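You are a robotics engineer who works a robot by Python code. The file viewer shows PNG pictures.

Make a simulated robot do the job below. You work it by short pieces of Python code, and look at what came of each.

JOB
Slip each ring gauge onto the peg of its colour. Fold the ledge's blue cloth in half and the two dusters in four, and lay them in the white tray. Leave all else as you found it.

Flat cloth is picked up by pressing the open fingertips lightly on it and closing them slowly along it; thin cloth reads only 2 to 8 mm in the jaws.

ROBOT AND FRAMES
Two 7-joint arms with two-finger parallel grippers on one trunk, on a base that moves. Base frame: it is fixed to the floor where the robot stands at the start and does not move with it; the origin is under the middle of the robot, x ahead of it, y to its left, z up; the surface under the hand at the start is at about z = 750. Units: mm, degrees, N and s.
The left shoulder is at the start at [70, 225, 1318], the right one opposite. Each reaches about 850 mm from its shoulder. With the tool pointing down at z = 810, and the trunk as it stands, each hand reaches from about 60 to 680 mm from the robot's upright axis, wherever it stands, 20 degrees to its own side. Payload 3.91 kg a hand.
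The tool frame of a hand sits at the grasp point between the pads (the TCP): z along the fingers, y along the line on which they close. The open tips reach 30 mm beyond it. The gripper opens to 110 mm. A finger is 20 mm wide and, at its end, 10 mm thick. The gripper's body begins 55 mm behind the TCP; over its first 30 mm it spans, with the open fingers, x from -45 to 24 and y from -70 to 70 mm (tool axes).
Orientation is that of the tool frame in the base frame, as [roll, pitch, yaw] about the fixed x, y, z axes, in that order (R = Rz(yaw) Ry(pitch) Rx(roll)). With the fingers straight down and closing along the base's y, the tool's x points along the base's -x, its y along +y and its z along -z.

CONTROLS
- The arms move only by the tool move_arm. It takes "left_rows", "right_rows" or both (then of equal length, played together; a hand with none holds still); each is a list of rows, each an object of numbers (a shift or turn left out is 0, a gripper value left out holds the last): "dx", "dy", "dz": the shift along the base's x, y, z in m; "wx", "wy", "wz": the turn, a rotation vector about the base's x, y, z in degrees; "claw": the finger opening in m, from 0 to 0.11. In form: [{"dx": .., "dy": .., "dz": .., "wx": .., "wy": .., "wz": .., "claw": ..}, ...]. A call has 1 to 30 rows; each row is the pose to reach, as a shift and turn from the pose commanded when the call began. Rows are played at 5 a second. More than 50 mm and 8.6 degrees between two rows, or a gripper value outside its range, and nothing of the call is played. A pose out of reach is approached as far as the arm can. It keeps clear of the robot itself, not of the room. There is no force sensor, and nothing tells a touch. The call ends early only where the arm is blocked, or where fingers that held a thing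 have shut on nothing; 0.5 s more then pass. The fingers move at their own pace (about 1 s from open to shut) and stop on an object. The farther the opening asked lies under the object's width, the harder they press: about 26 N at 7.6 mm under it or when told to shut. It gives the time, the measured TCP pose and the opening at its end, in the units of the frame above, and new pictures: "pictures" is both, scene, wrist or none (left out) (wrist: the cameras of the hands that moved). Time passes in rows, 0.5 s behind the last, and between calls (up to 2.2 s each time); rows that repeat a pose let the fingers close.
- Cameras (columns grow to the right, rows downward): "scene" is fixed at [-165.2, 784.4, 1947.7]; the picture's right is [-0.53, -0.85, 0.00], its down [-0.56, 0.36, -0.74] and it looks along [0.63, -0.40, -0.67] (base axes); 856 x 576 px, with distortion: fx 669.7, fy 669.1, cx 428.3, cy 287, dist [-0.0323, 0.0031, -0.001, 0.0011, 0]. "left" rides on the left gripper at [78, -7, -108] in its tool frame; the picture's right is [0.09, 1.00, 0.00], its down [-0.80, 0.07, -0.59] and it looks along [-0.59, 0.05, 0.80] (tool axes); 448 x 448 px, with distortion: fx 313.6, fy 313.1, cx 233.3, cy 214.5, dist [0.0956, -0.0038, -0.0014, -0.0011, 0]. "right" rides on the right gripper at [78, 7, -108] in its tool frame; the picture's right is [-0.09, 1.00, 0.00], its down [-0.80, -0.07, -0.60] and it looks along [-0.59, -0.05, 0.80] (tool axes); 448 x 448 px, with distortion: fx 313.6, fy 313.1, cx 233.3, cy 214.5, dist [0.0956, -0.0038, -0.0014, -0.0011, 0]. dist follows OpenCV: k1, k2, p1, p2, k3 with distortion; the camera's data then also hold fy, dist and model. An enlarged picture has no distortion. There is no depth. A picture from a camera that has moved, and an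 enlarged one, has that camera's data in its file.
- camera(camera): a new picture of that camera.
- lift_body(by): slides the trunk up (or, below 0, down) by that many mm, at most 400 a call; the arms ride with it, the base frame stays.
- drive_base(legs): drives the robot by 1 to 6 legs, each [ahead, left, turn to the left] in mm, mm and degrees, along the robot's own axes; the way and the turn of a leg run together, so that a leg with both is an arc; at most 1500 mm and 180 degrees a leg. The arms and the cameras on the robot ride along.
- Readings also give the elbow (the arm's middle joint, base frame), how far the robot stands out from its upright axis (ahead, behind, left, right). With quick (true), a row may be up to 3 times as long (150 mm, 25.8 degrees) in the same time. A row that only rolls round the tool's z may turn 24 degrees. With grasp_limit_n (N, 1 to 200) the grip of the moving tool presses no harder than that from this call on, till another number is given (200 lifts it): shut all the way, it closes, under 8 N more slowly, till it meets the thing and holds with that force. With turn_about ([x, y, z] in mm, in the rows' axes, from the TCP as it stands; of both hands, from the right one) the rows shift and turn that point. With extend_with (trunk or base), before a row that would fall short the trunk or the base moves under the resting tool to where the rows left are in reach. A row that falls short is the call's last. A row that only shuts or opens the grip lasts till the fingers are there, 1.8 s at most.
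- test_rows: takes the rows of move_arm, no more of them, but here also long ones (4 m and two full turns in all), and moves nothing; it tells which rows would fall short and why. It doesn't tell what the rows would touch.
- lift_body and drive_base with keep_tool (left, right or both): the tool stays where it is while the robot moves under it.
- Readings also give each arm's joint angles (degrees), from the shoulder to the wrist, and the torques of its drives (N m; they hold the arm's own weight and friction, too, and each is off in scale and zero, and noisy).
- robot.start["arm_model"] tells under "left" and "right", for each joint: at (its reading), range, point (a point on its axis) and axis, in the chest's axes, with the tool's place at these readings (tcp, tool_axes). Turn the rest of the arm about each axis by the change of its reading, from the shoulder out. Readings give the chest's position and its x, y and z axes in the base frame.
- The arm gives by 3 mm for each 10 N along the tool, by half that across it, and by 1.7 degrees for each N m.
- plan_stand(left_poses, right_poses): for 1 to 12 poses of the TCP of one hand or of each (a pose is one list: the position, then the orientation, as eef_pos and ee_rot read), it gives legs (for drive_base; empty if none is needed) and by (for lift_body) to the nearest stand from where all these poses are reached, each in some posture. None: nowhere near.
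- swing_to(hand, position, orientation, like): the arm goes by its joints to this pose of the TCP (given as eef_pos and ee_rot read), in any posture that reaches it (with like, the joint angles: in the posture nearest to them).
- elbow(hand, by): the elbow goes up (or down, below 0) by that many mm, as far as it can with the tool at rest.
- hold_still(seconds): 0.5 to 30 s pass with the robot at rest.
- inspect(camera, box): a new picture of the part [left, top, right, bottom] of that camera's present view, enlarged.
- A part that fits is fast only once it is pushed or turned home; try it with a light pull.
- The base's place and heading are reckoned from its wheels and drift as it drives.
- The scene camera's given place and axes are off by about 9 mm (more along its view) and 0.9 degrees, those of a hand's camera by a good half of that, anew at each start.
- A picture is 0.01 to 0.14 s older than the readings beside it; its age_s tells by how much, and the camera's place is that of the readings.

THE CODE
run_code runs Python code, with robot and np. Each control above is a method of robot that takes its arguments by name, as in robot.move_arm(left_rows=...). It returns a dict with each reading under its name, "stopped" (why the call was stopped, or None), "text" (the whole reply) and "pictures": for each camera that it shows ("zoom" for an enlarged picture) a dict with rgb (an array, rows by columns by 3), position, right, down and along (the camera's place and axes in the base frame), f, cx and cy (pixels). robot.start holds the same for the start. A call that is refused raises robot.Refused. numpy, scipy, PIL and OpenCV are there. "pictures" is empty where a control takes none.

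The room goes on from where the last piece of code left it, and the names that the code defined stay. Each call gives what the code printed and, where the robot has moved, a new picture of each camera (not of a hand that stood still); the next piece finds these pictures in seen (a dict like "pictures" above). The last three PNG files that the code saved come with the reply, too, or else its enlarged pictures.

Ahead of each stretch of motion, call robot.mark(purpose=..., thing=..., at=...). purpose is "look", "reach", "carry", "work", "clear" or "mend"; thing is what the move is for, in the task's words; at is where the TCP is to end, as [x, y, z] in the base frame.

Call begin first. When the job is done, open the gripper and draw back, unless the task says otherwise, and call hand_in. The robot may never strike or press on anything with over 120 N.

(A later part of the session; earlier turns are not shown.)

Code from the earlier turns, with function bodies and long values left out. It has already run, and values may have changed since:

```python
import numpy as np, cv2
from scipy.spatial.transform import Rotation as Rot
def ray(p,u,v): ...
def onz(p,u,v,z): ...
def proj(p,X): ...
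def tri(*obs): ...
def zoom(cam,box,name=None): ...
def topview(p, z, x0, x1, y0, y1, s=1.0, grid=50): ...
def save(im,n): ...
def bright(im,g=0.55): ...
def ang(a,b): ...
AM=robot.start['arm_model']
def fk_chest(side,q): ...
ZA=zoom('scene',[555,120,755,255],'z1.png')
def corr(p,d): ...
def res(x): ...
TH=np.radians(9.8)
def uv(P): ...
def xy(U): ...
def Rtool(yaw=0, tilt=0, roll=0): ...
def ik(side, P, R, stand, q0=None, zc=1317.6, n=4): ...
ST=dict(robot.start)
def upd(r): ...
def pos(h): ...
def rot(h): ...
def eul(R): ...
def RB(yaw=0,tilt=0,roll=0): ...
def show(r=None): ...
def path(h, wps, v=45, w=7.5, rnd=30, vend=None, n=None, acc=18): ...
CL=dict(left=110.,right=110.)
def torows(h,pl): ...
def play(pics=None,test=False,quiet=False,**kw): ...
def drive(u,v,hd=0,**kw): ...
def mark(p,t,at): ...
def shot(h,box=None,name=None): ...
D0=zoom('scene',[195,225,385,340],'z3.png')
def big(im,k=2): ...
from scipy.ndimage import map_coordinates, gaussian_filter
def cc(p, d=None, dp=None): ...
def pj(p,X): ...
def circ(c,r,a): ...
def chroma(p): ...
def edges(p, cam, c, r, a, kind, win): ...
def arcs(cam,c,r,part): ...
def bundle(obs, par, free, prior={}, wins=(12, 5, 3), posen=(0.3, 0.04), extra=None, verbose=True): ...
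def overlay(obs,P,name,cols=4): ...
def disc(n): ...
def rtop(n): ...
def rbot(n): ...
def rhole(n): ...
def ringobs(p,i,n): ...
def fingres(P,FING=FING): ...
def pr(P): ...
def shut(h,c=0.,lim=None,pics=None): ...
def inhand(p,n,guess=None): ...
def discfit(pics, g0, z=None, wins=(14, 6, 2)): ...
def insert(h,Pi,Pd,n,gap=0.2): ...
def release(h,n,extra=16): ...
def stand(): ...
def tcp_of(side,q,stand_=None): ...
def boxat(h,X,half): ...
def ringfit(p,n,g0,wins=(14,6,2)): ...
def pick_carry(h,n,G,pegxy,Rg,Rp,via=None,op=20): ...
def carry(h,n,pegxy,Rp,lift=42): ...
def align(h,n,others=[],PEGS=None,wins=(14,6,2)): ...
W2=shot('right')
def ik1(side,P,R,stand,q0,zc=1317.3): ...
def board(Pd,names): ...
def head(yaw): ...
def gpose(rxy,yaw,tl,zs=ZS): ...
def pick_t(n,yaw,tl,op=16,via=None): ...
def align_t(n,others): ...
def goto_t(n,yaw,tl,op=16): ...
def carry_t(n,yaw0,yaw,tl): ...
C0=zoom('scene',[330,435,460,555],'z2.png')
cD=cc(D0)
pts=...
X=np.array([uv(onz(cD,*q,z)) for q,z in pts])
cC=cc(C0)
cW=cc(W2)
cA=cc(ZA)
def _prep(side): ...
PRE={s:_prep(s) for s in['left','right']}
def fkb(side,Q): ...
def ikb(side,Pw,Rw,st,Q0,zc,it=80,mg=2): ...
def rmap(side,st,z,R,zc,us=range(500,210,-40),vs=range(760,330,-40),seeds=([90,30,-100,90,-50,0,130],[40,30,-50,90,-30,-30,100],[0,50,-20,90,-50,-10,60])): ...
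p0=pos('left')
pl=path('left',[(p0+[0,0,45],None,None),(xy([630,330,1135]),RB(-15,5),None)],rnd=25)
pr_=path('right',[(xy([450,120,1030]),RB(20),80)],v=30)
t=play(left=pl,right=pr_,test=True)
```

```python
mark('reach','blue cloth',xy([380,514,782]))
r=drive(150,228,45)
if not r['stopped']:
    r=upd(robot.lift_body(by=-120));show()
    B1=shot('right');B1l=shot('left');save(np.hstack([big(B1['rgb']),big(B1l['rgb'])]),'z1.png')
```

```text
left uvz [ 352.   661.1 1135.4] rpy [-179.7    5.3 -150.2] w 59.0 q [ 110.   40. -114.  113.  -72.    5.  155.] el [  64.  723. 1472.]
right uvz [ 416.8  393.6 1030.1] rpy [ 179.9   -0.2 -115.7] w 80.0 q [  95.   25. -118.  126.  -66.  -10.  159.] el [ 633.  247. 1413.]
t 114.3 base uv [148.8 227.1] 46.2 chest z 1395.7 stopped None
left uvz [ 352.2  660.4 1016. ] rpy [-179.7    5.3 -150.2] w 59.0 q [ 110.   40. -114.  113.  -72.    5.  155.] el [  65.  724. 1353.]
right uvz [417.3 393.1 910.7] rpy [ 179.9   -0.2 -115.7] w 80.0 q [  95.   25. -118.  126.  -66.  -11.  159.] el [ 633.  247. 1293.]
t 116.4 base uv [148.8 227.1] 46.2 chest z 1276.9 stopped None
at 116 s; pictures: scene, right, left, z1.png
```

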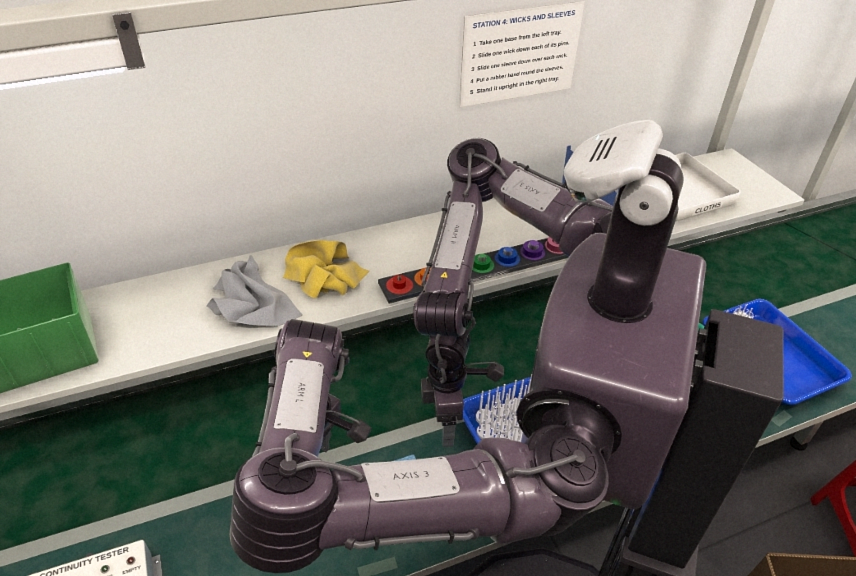

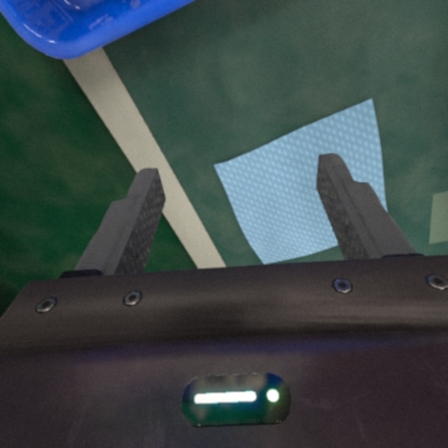

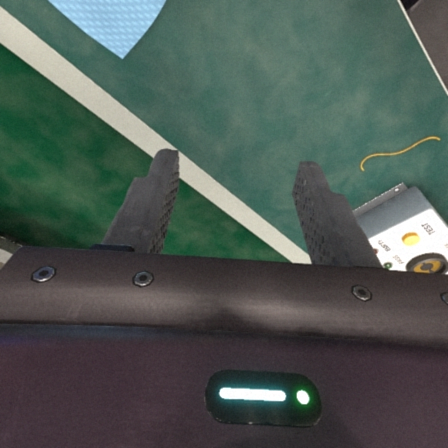

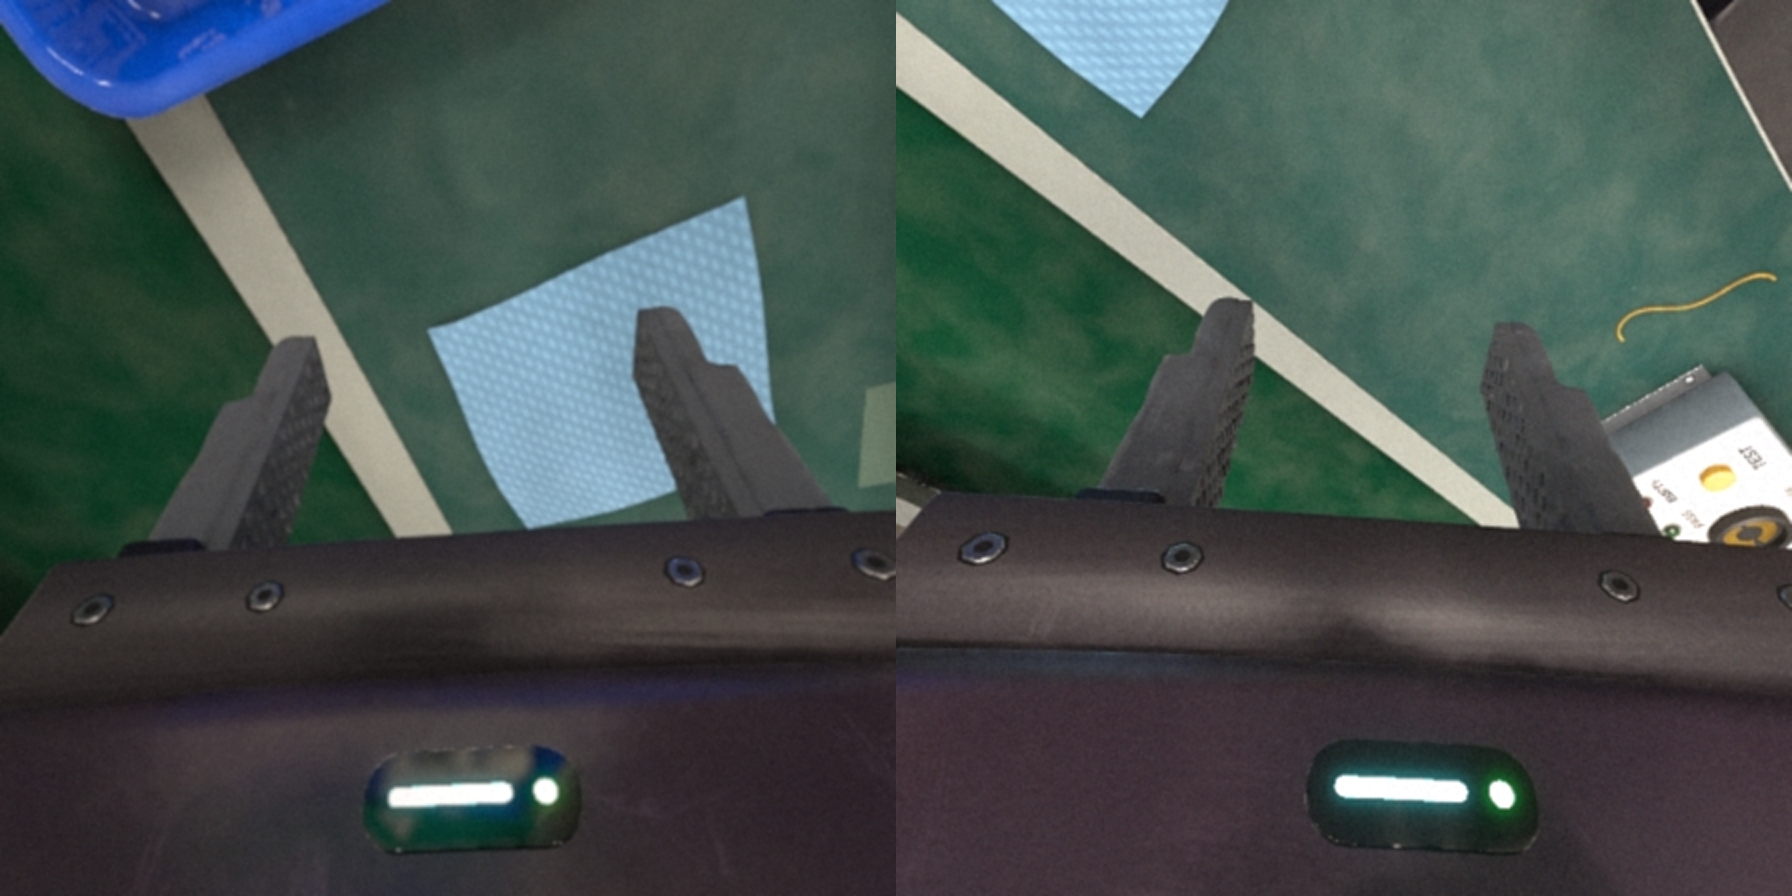

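```python
def corner(p,q,thr=None,half=30):
    # sub-pixel corner in a zoom picture
    g=cv2.cvtColor(p['rgb'],cv2.COLOR_RGB2GRAY).astype('f4');c=np.array([[q]],'f4')
    cv2.cornerSubPix(g,c,(9,9),(-1,-1),(3,50,0.01));return c.ravel()
def zq(h,q,s=40):
    p0=shot(h);b=[max(0,q[0]-s),max(0,q[1]-s),min(448,q[0]+s),min(448,q[1]+s)];p=shot(h,b)
    o,d=ray(p0,*q);return p,pj(p,o+d*200)[0]
def bluecorner(h,q):
    p,g=zq(h,q);im=p['rgb'].astype(int);m=(gaussian_filter((im[...,2]-0.0).astype('f4'),1.5)>150).astype('u1')
    cs=max(cv2.findContours(m,cv2.RETR_EXTERNAL,cv2.CHAIN_APPROX_NONE)[0],key=cv2.contourArea)[:,0].astype(float)
    near=cs[np.linalg.norm(cs-g,axis=1)<60];ys,xs=np.nonzero(m);s=np.hypot(xs-g[0],ys-g[1])<60;d=g-np.array([xs[s].mean(),ys[s].mean()])
    return p,near[(near@d).argmax()]
c1=[bluecorner('right',q) for q in [(214,164),(372,99)]];c1l=bluecorner('left',(123,59))
for p,q in c1+[c1l]: print(q,uv(onz(cc(p),*q,752)))
mark('reach','blue cloth',xy([380,514,782]))
pl=path('right',[(xy([380,475,850]),RB(92.8),105)])
t=play(right=pl,test=True)
if 'every row' in t['text']:
    play(right=pl);B2=shot('right');save(big(B2['rgb']),'z1.png')
```

```text
[224. 228.] [459.2 438.6 752. ]
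[221. 224.] [314.8 431.3 752. ]
[220. 217.] [454.  586.7 752. ]
5 rows: every row is in reach
left uvz [ 352.   661.  1015.2] rpy [-179.7    5.3 -150.2] w 59.0 q [ 110.   40. -114.  113.  -72.    5.  155.] el [  64.  723. 1352.]
right uvz [380.2 475.6 848.7] rpy [179.8   0.1 -97.2] w 105.0 q [  88.    7. -120.  104.  -60.   -9.  138.] el [ 581.  326. 1255.]
t 118.3 base uv [148.8 227.1] 46.2 chest z 1275.8 stopped None
at 118 s; pictures: scene, right, z1.png
```

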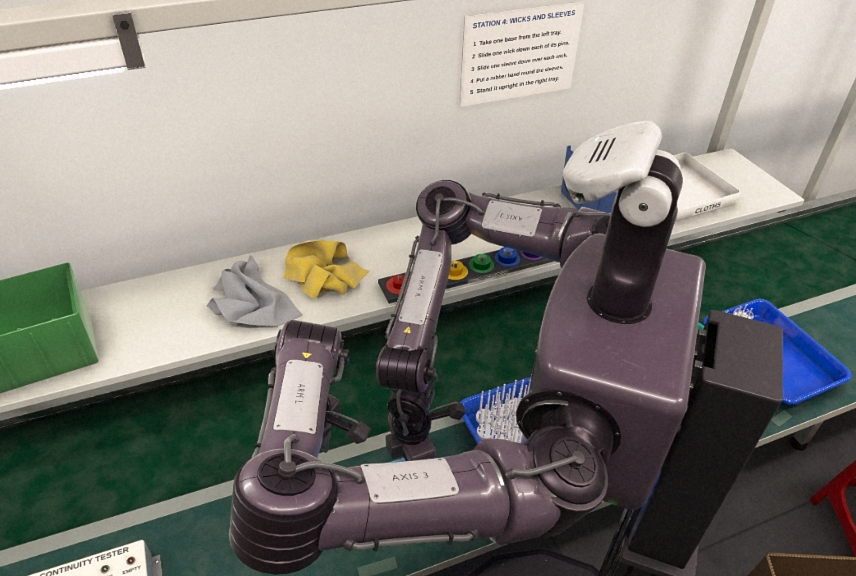

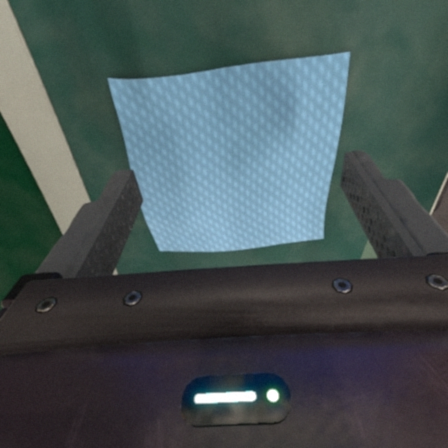

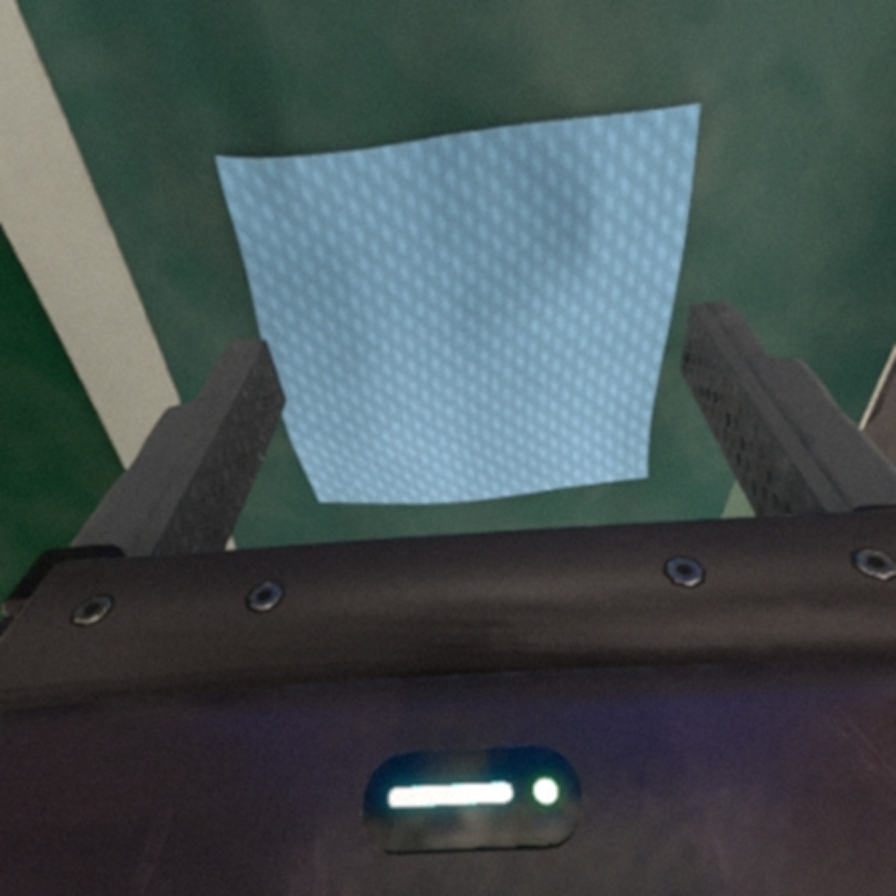

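```python
c2=[bluecorner('right',q) for q in [(108,78),(350,52),(159,250),(324,238)]]
for a,b in [(c1[0],c2[0]),(c1[1],c2[1]),(c1l,c2[2])]:
    X,e=tri((cc(a[0]),*a[1]),(cc(b[0]),*b[1]));print(uv(X),e)
def top(p,z,u0,u1,v0,v1,s=2.0,grid=20,lab=2):
    # bench-frame top view: up=+u, left=+v
    cam=cc(p);W=int((v1-v0)*s);H=int((u1-u0)*s);jj,ii=np.meshgrid(np.arange(W),np.arange(H))
    U=u1-ii/s;V=v1-jj/s;X=np.stack([U*np.cos(TH)+V*np.sin(TH),-U*np.sin(TH)+V*np.cos(TH),np.full(U.shape,float(z))],-1).reshape(-1,3)
    q=pj(cam,X);dep=(X-cam['position'])@cam['along'];q[dep<=0.45*np.linalg.norm(X-cam['position'],axis=1)]=-50
    im=cv2.remap(np.ascontiguousarray(p['rgb']),q[:,0].reshape(H,W).astype('f4'),q[:,1].reshape(H,W).astype('f4'),cv2.INTER_CUBIC)
    ov=im.copy();gu=range(int(np.ceil(u0/grid))*grid,int(u1)+1,grid);gv=range(int(np.ceil(v0/grid))*grid,int(v1)+1,grid)
    for g_ in gu: i=int(round((u1-g_)*s));cv2.line(ov,(0,i),(W,i),(255,0,0),1)
    for g_ in gv: j=int(round((v1-g_)*s));cv2.line(ov,(j,0),(j,H),(255,0,0),1)
    im=cv2.addWeighted(im,0.8,ov,0.2,0)
    for g_ in gu:
        if (g_//grid)%lab==0: cv2.putText(im,str(g_),(2,int(round((u1-g_)*s))+4),0,0.4,(255,60,60),1)
    for g_ in gv:
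        if (g_//grid)%lab==0: cv2.putText(im,str(g_),(int(round((v1-g_)*s))-12,11),0,0.4,(255,60,60),1)
    return im
B2z=shot('right',[95,30,365,270])
save(top(B2z,752,280,490,400,610,3),'z1.png')
CC=np.array([uv(onz(cc(p),*q,752)) for p,q in c2]);print(CC,CC.mean(0))
```

```text
Traceback (most recent call last):
  File "code52", line 2, in <module>
    c2=[bluecorner('right',q) for q in [(108,78),(350,52),(159,250),(324,238)]]
        ~~~~~~~~~~^^^^^^^^^^^
  File "code51", line 13, in bluecorner
    return p,near[(near@d).argmax()]
                  ~~~~~~~~~~~~~~~^^
ValueError: attempt to get argmax of an empty sequence
at 118 s; pictures: 280_zoom.png, 282_zoom.png
```

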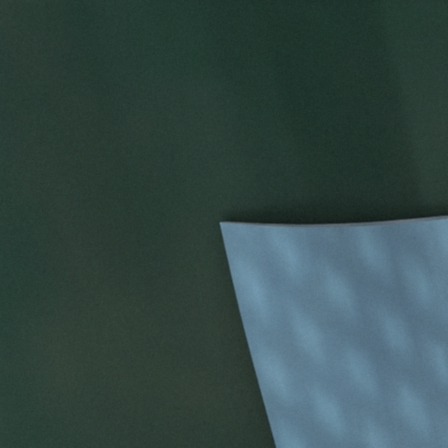

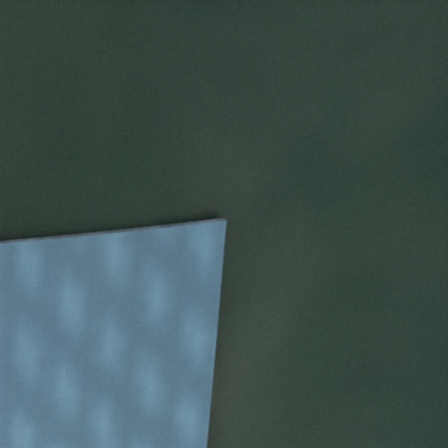

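```python
def bluecorner(h,q):
    p,g=zq(h,q);im=p['rgb'].astype('f4');m=(gaussian_filter(im[...,2]-im[...,1],1.2)>8).astype('u1')
    cs=max(cv2.findContours(m,cv2.RETR_EXTERNAL,cv2.CHAIN_APPROX_NONE)[0],key=cv2.contourArea)[:,0].astype(float)
    near=cs[np.linalg.norm(cs-g,axis=1)<60];ys,xs=np.nonzero(m);s=np.hypot(xs-g[0],ys-g[1])<60;d=g-np.array([xs[s].mean(),ys[s].mean()])
    return p,near[(near@d).argmax()]
c2=[bluecorner('right',q) for q in [(108,78),(350,52),(159,250),(324,238)]]
print([q for p,q in c2])
for a,b in [(c1[0],c2[0]),(c1[1],c2[1]),(c1l,c2[2])]:
    X,e=tri((cc(a[0]),*a[1]),(cc(b[0]),*b[1]));print(uv(X),e)
def top(p,z,u0,u1,v0,v1,s=2.0,grid=20,lab=2):
    cam=cc(p);W=int((v1-v0)*s);H=int((u1-u0)*s);jj,ii=np.meshgrid(np.arange(W),np.arange(H))
    U=u1-ii/s;V=v1-jj/s;X=np.stack([U*np.cos(TH)+V*np.sin(TH),-U*np.sin(TH)+V*np.cos(TH),np.full(U.shape,float(z))],-1).reshape(-1,3)
    q=pj(cam,X);dep=(X-cam['position'])@cam['along'];q[dep<=0.45*np.linalg.norm(X-cam['position'],axis=1)]=-50
    im=cv2.remap(np.ascontiguousarray(p['rgb']),q[:,0].reshape(H,W).astype('f4'),q[:,1].reshape(H,W).astype('f4'),cv2.INTER_CUBIC)
    ov=im.copy();gu=range(int(np.ceil(u0/grid))*grid,int(u1)+1,grid);gv=range(int(np.ceil(v0/grid))*grid,int(v1)+1,grid)
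    for g_ in gu: i=int(round((u1-g_)*s));cv2.line(ov,(0,i),(W,i),(255,0,0),1)
    for g_ in gv: j=int(round((v1-g_)*s));cv2.line(ov,(j,0),(j,H),(255,0,0),1)
    im=cv2.addWeighted(im,0.8,ov,0.2,0)
    for g_ in gu:
        if (g_//grid)%lab==0: cv2.putText(im,str(g_),(2,int(round((u1-g_)*s))+4),0,0.4,(255,60,60),1)
    for g_ in gv:
        if (g_//grid)%lab==0: cv2.putText(im,str(g_),(int(round((v1-g_)*s))-12,11),0,0.4,(255,60,60),1)
    return im
B2z=shot('right',[95,30,365,270])
save(top(B2z,752,280,490,400,610,3),'z1.png')
CC=np.array([uv(onz(cc(p),*q,752)) for p,q in c2]);print(CC,CC.mean(0))
```

```text
[array([220., 224.]), array([224., 220.]), array([227., 228.]), array([222., 225.])]
[460.2 440.3 748.5] [0.2, 0.2]
[313.9 432.1 750.2] [0.4, 0.4]
[455.9 586.7 748.5] [0.3, 0.3]
[[459.  439.5 752. ]
 [314.1 431.9 752. ]
 [454.9 583.6 752. ]
 [310.6 575.6 752. ]] [384.7 507.7 752. ]
at 118 s; pictures: z1.png
```

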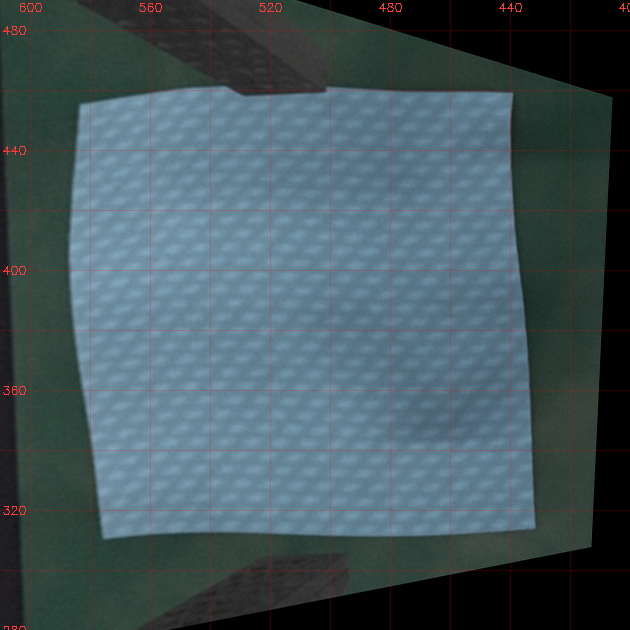

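```python
G=xy([385.8,511,778.0]);mark('reach','blue cloth',G)
print('tq',ST['right_joint torques'])
pl=path('right',[(G+[0,0,22],RB(91.7),60),(G,None,None)],vend=4,rnd=15)
r=play(right=pl);print(G,pos('right'),'tq',ST['right_joint torques'])
B3=shot('right',[100,60,380,280],'z1.png')
```

```text
tq [13.78, -1.92, 6.96, 1.41, -0.16, -0.25, 0.25]
left uvz [ 351.8  660.1 1015.6] rpy [-179.7    5.4 -150.3] w 59.0 q [ 110.   40. -114.  113.  -72.    5.  155.] el [  65.  724. 1352.]
right uvz [385.7 511.  781.7] rpy [-179.9   -0.1  -97.7] w 59.8 q [  80.    0. -125.   86.  -55.   -8.  131.] el [ 551.  346. 1213.]
t 119.7 base uv [148.8 227.1] 46.2 chest z 1276.2 stopped None
[467.1 437.9 778. ] [467.1 437.9 781.7] tq [11.77, -2.75, 4.36, 1.54, -0.07, -0.1, 0.19]
at 120 s; pictures: scene, right, z1.png
```

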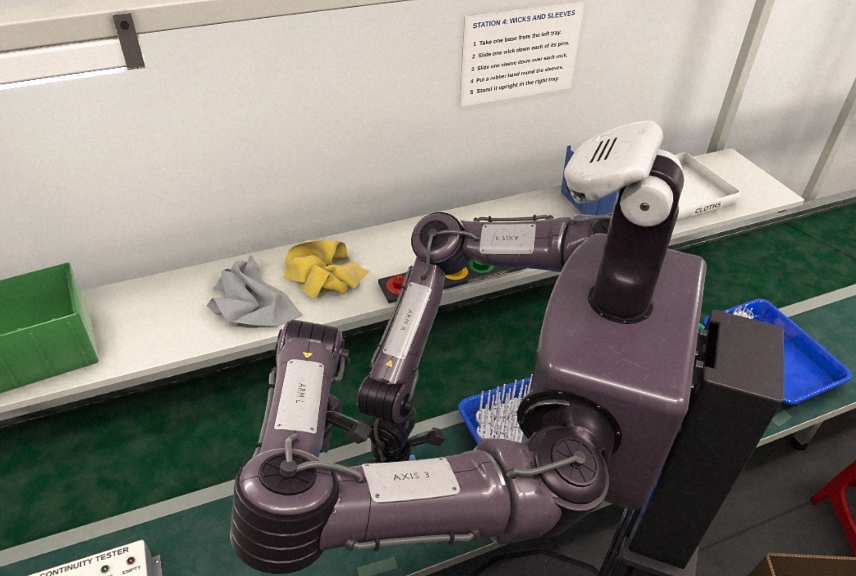

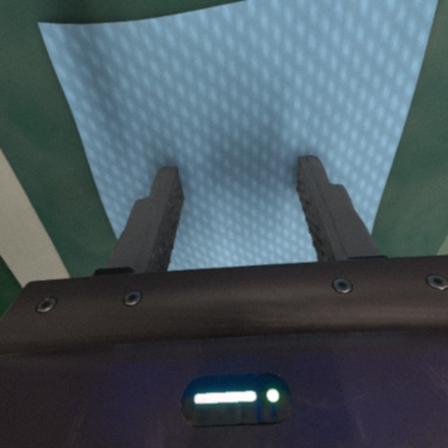

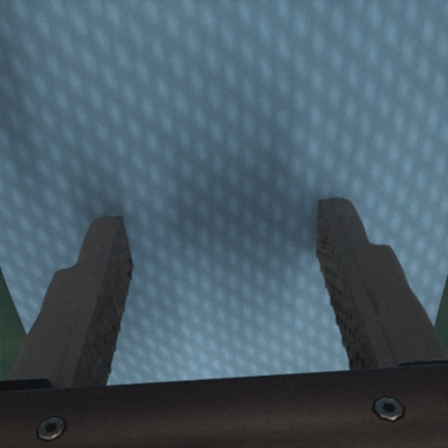

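```python
OFF={'left':np.zeros(3),'right':np.zeros(3)}
def torows(h,pl):
    p0,R0_=pos(h)+OFF[h],rot(h);rows=[];last=CL[h]
    for i,(p,R,c) in enumerate(pl):
        d=(p-p0)/1000;w=Rot.from_matrix(R@R0_.T).as_rotvec(degrees=True)
        row=dict(dx=float(d[0]),dy=float(d[1]),dz=float(d[2]),wx=float(w[0]),wy=float(w[1]),wz=float(w[2]))
        if abs(c-last)>1e-6: row['claw']=float(np.clip(c/1000,0,0.11));last=c
        rows.append(row)
    return rows
_play=play
def play(**kw):
    hs=[h for h in['left','right'] if kw.get(h) is not None];r=_play(**kw)
    if not kw.get('test'):
        for h in hs: OFF[h]=np.zeros(3)
    return r
def pinch(hs,step=6,dz=1.0,to=0):
    a={}
    n=int(np.ceil(max(CL[h]-to for h in hs)/step))
    for h in hs:
        cs=np.linspace(CL[h],to,n+1)[1:];a[h+'_rows']=[dict(dz=dz/1000,claw=float(c/1000)) for c in cs]+[dict(dz=dz/1000)]*2
    r=upd(robot.move_arm(**a))
    for h in hs: CL[h]=to;print(h,'width',ST[h+'_gripper_width'],'z',pos(h)[2])
    if r['stopped']: print(r['stopped'])
    return r
mark('work','blue cloth',xy([385.8,511,880]))
pinch(['right'],dz=1.0);OFF['right']=np.array([0,0,779-pos('right')[2]])
B4=shot('right',[60,0,400,290],'z1.png')
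```

```text
right width 7.5 z 781.8
at 128 s; pictures: scene, right, z1.png
```

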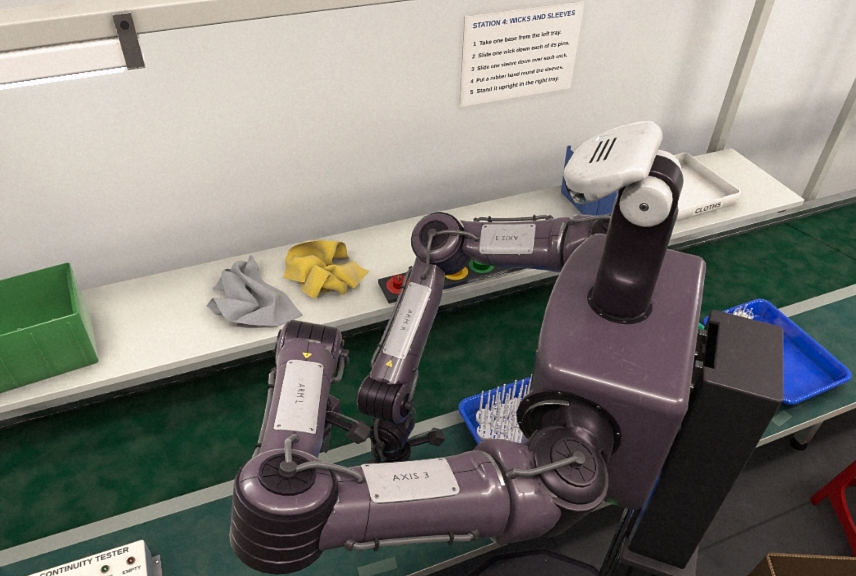

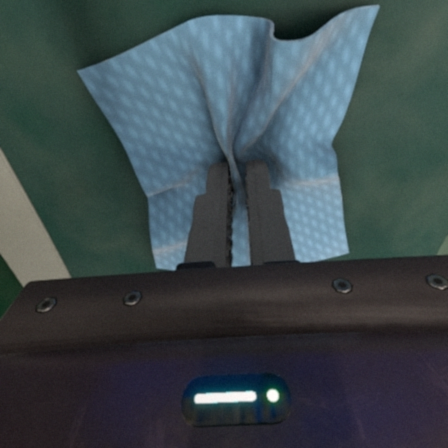

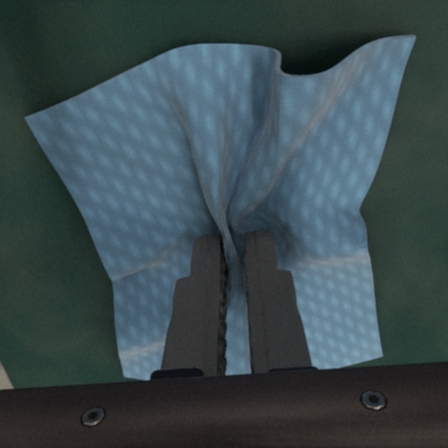

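```python
p0=pos('right')
r=play(right=path('right',[(p0+[0,0,45],None,None)],v=15))
B5=shot('right',[60,0,400,290],'z1.png')
```

```text
left uvz [ 352.   661.  1015.3] rpy [-179.7    5.3 -150.2] w 59.0 q [ 110.   40. -114.  113.  -72.    5.  155.] el [  64.  723. 1352.]
right uvz [385.7 510.1 826.8] rpy [-179.9   -0.2  -97.8] w 2.2 q [  85.    2. -121.   93.  -59.   -6.  135.] el [ 563.  343. 1242.]
t 129.0 base uv [148.8 227.1] 46.2 chest z 1276.1 stopped None
at 129 s; pictures: scene, right, z1.png
```

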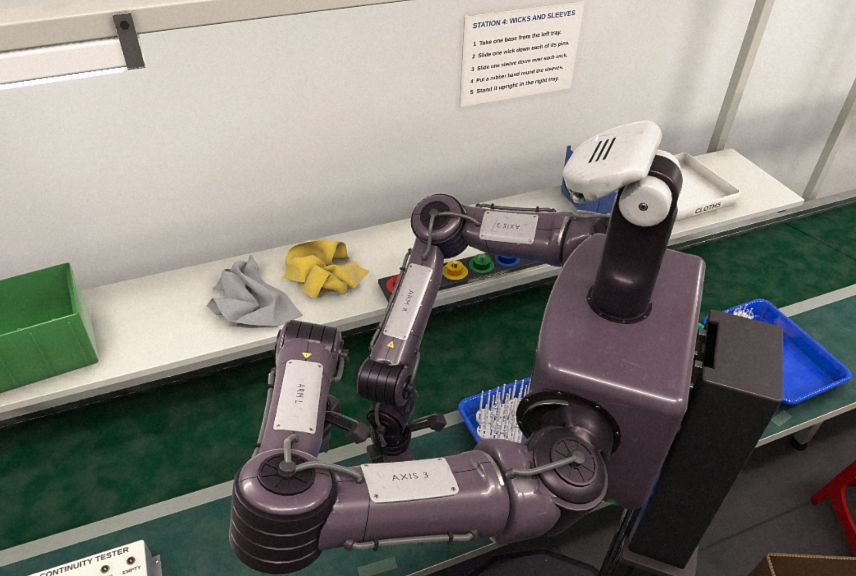

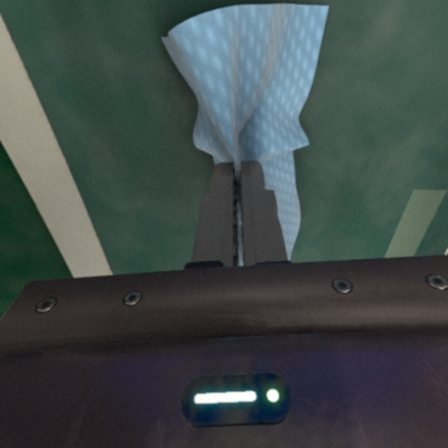

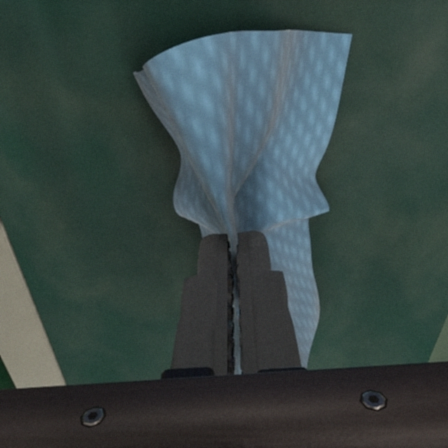

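```python
mark('mend','blue cloth',xy([385.8,511,780]))
G=xy([385.8,511,780.3])
r=play(right=path('right',[(G,None,None)],v=15,vend=4),quiet=True);print(pos('right'));OFF['right']=np.array([0,0,780.3-pos('right')[2]])
R_=rot('right')
r=play(right=[(G+[0,0,0.05*(i%2)],R_,c) for i,c in enumerate([20,40,62])]);OFF['right']=np.array([0,0,780.3-pos('right')[2]])
B6=shot('right',[60,0,400,290],'z1.png')
```

```text
[468.2 439.4 784.7]
left uvz [ 352.3  660.8 1015.2] rpy [-179.7    5.3 -150.3] w 59.0 q [ 110.   40. -114.  113.  -72.    5.  155.] el [  65.  724. 1352.]
right uvz [386.8 510.5 782.1] rpy [-179.7   -0.1  -97.8] w 61.0 q [  80.    0. -124.   86.  -56.   -9.  131.] el [ 552.  345. 1211.]
t 132.0 base uv [149.  227.2] 46.2 chest z 1276.1 stopped None
at 132 s; pictures: scene, right, z1.png
```

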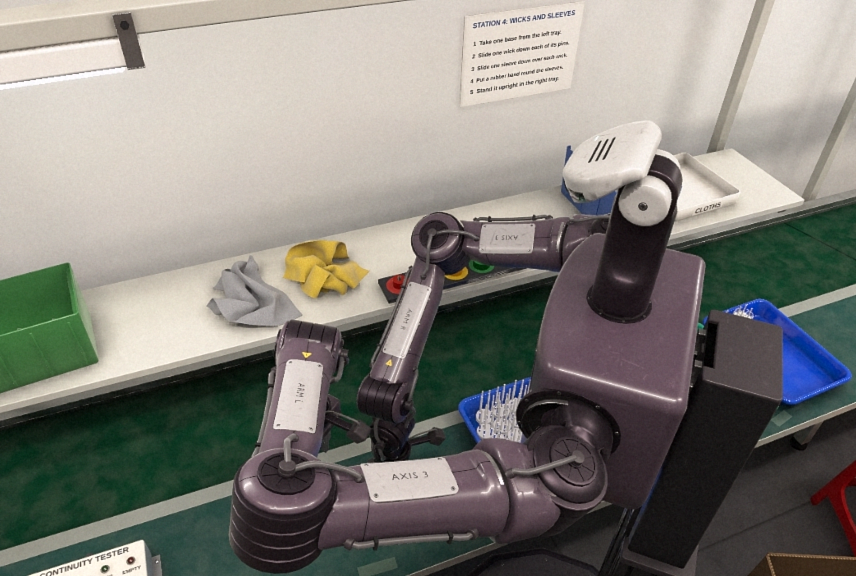

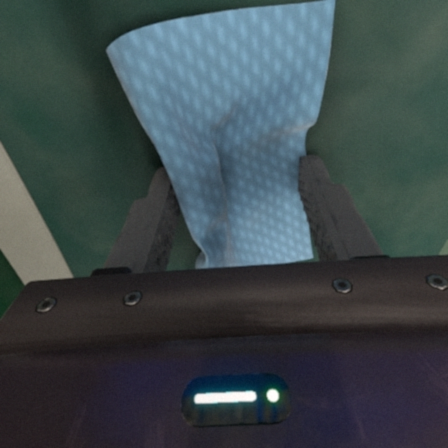

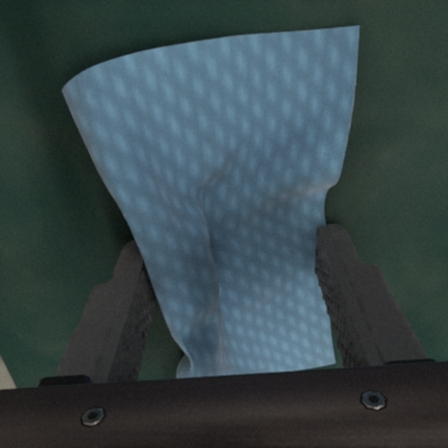

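```python
p0=pos('right')
r=play(right=path('right',[(p0+[0,0,35],None,None),(xy([380,475,860]),None,105)],v=30,rnd=15))
B7=shot('right',[95,30,365,270]);save(big(B7['rgb']),'z1.png');save(top(B7,752,280,490,400,610,3),'z2.png')
```

```text
left uvz [ 352.1  660.9 1015.2] rpy [-179.7    5.3 -150.2] w 59.0 q [ 110.   40. -114.  113.  -72.    5.  155.] el [  65.  724. 1352.]
right uvz [378.  474.2 860.6] rpy [-179.8    0.   -97.7] w 104.8 q [  89.    7. -119.  105.  -62.   -9.  141.] el [ 581.  327. 1262.]
t 133.4 base uv [148.8 227.1] 46.2 chest z 1276.4 stopped None
at 133 s; pictures: scene, right, z1.png, z2.png
```

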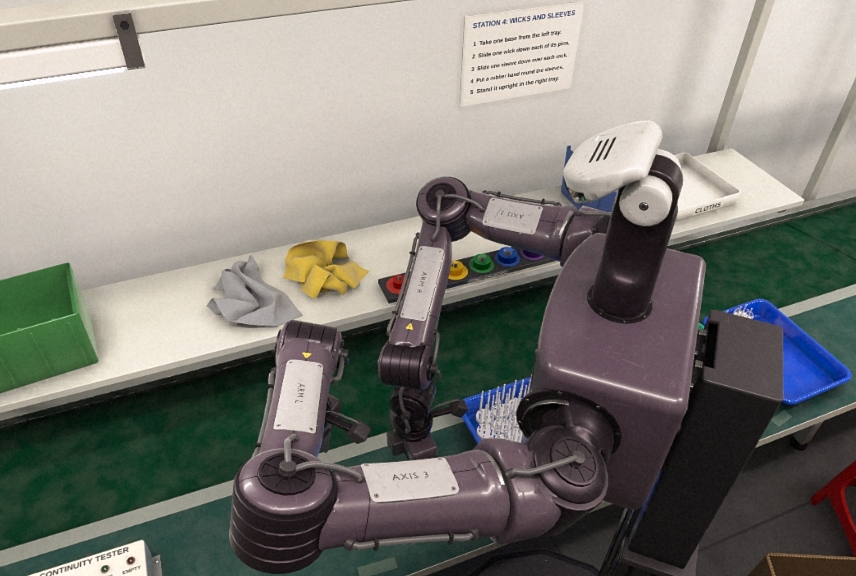

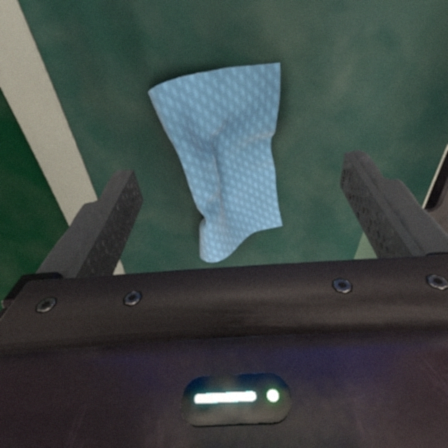

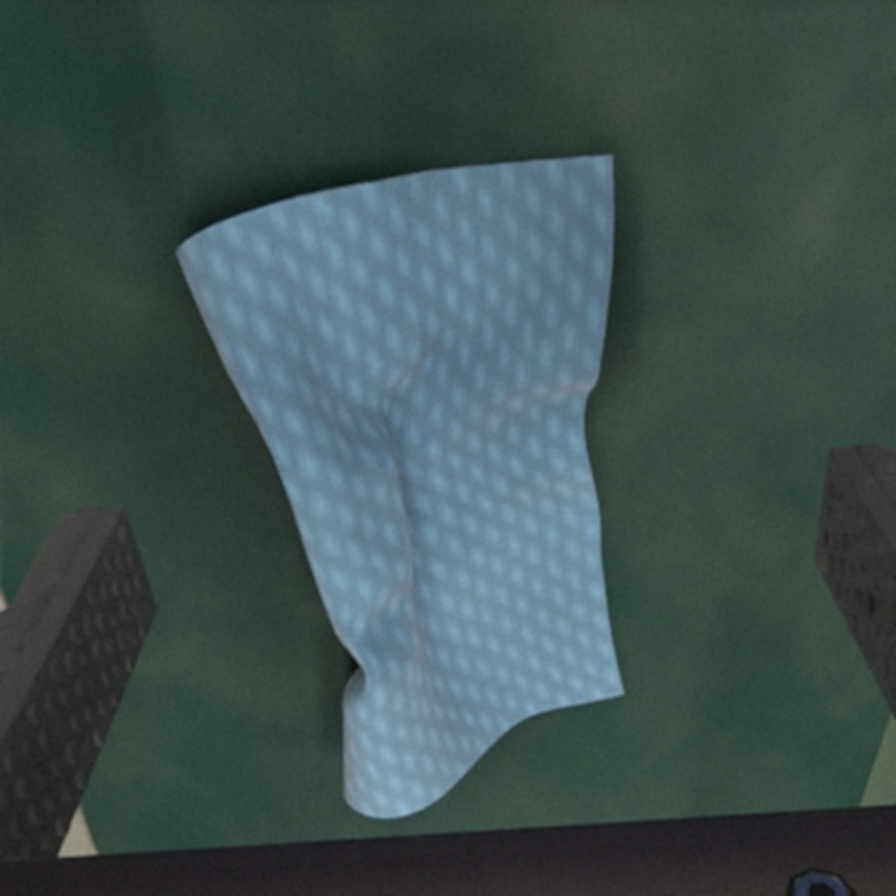

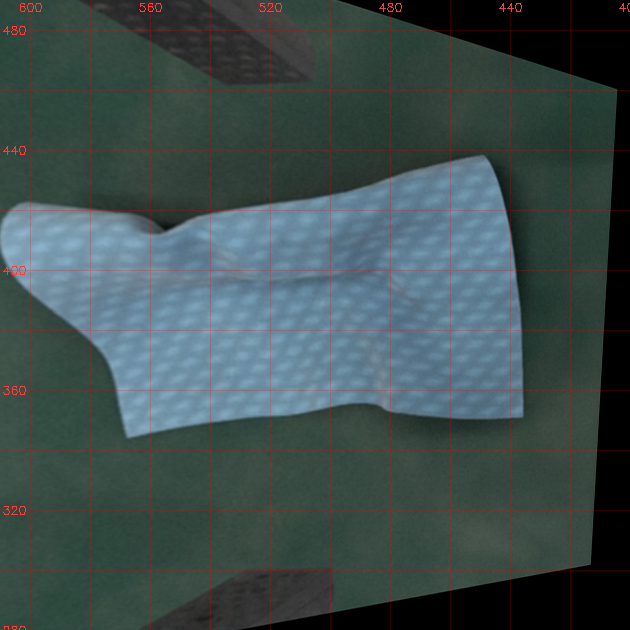

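```python
mark('reach','blue cloth',xy([365,557,781]))
pl=path('left',[(xy([365,610,865]),RB(-88),70)],v=45,w=8.3)
t=play(left=pl,test=True)
if 'every row' in t['text']:
    play(left=pl);B8=shot('left',[95,30,365,270]);save(big(B8['rgb']),'z1.png');save(top(B8,752,280,490,400,610,3),'z2.png')
```

```text
18 rows: every row is in reach
left uvz [365.2 609.6 865. ] rpy [180.    0.2  82. ] w 71.0 q [  95.   24. -126.  102.  -56.   -2.   31.] el [ 149.  712. 1291.]
right uvz [378.6 473.9 860.1] rpy [-179.8   -0.1  -97.7] w 104.8 q [  89.    7. -119.  105.  -62.   -9.  141.] el [ 581.  327. 1261.]
t 137.6 base uv [148.8 227.1] 46.2 chest z 1275.8 stopped None
at 138 s; pictures: scene, left, z1.png, z2.png
```

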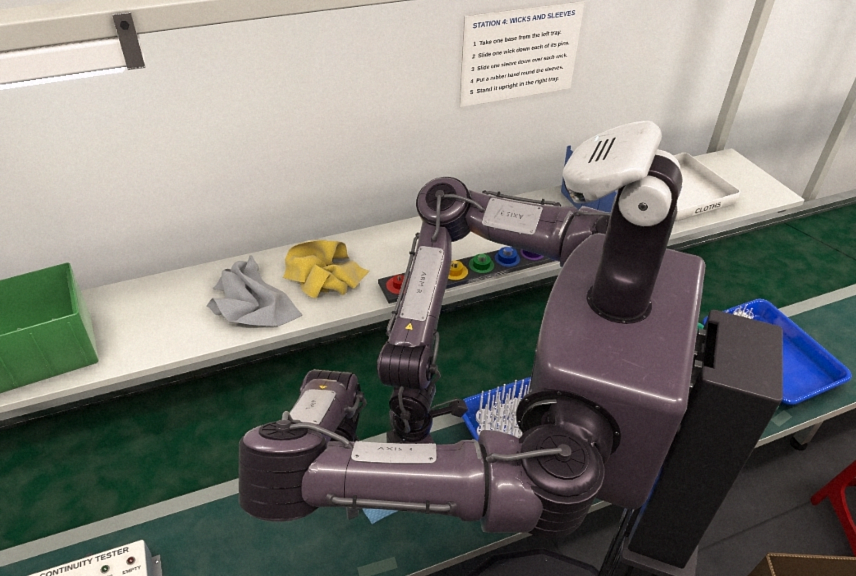

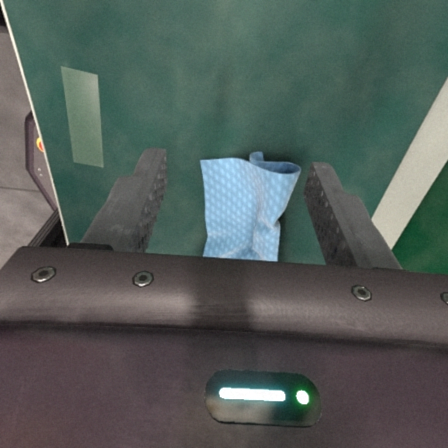

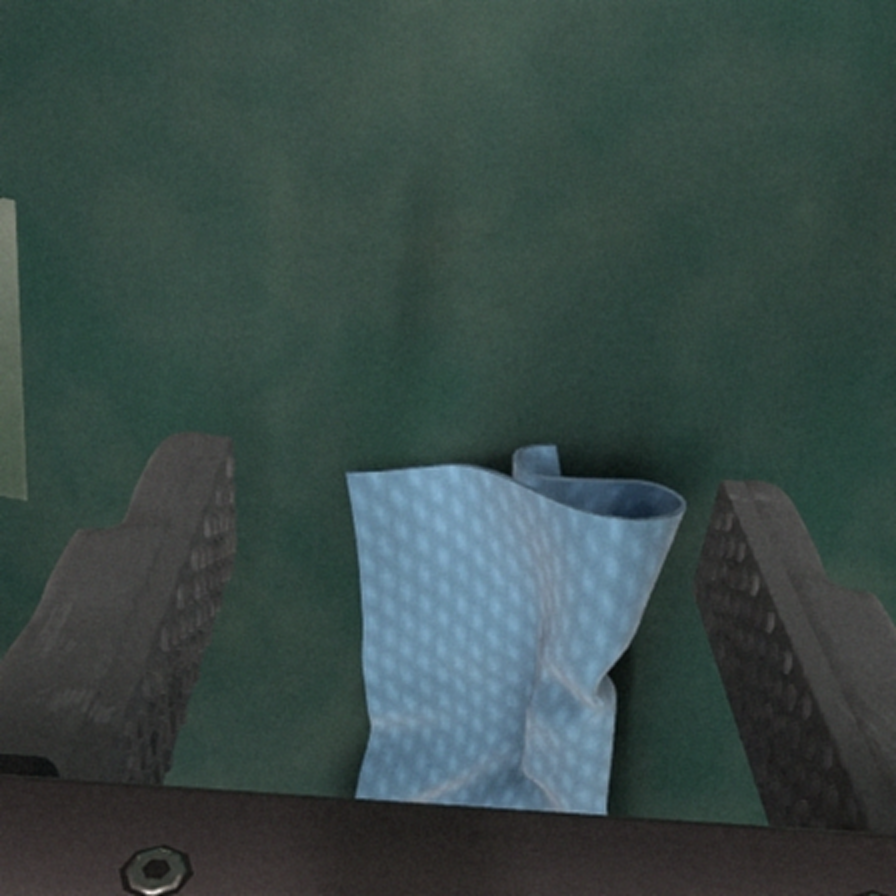

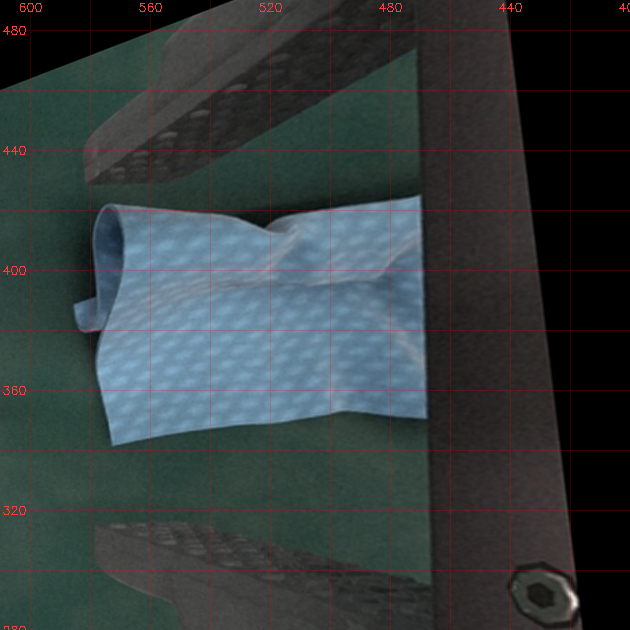

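```python
GL=xy([360,560,779.5]);GR=xy([367.5,448,779.5])
mark('reach','blue cloth',GR)
pl=path('left',[(GL+[0,0,25],RB(-85),26),(GL,None,None)],vend=4,rnd=15,n=6)
pr_=path('right',[(GR+[0,0,25],RB(91),26),(GR,None,None)],vend=4,rnd=15,n=6)
t=play(left=pl,right=pr_,test=True)
if 'every row' in t['text']:
    play(left=pl,right=pr_);print(pos('left')-GL,pos('right')-GR)
    a=shot('left',[130,60,340,270]);b=shot('right',[130,60,340,270]);save(np.hstack([a['rgb'],b['rgb']]),'z1.png')
```

```text
6 rows: every row is in reach
left uvz [360.5 560.4 782.2] rpy [179.8   0.   85.2] w 25.5 q [  81.   18. -125.   95.  -53.  -12.   34.] el [ 173.  695. 1219.]
right uvz [367.8 448.1 781.8] rpy [-179.9    0.   -99. ] w 25.8 q [  80.    5. -126.   99.  -54.  -16.  138.] el [ 571.  328. 1210.]
t 139.3 base uv [148.8 227.1] 46.2 chest z 1276.1 stopped None
[0.5 0.3 2.7] [0.3 0.1 2.3]
at 139 s; pictures: scene, right, left, z1.png
```

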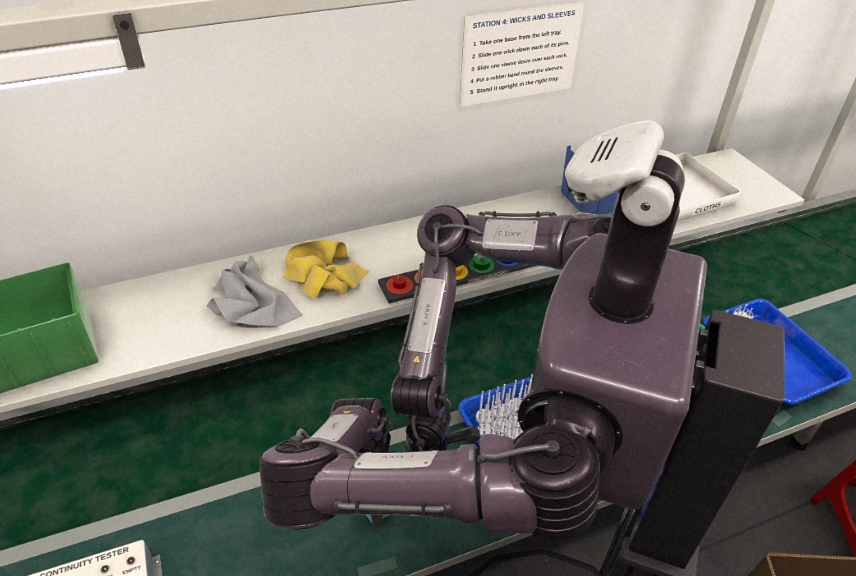

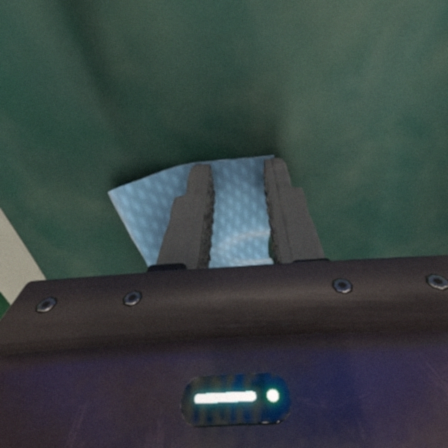

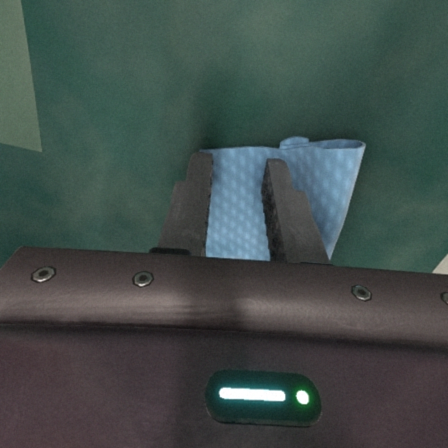

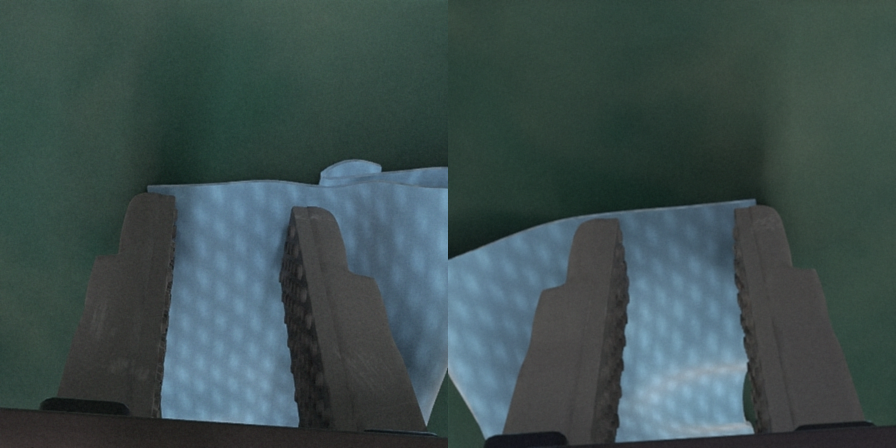

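```python
def pinch(hs,step=8,dz=0.8,to=0):
    a={}
    n=int(np.ceil(max(CL[h]-to for h in hs)/step))
    for h in hs:
        cs=np.linspace(CL[h],to,n+1)[1:];a[h+'_rows']=[dict(dz=dz/1000*(i+1)/n,claw=float(c/1000)) for i,c in enumerate(cs)]+[dict(dz=dz/1000)]
    r=upd(robot.move_arm(**a))
    for h in hs: CL[h]=to;print(h,'width',ST[h+'_gripper_width'],'z',pos(h)[2],'t',ST['t'])
    if r['stopped']: print(r['stopped'])
    return r
mark('work','blue cloth',GR+[0,0,150])
pinch(['left','right'])
for h in OFF: OFF[h]=np.array([0,0,780.3-pos(h)[2]])
def both(name='z1.png',box=[130,60,340,270]):
    a=shot('left',box);b=shot('right',box);save(np.hstack([big(a['rgb'],1.6),big(b['rgb'],1.6)]),name);return a,b
a,b=both()
```

```text
left width 0.0 z 781.5 t 141.7
right width 2.2 z 781.9 t 141.7
at 142 s; pictures: scene, right, left, z1.png
```

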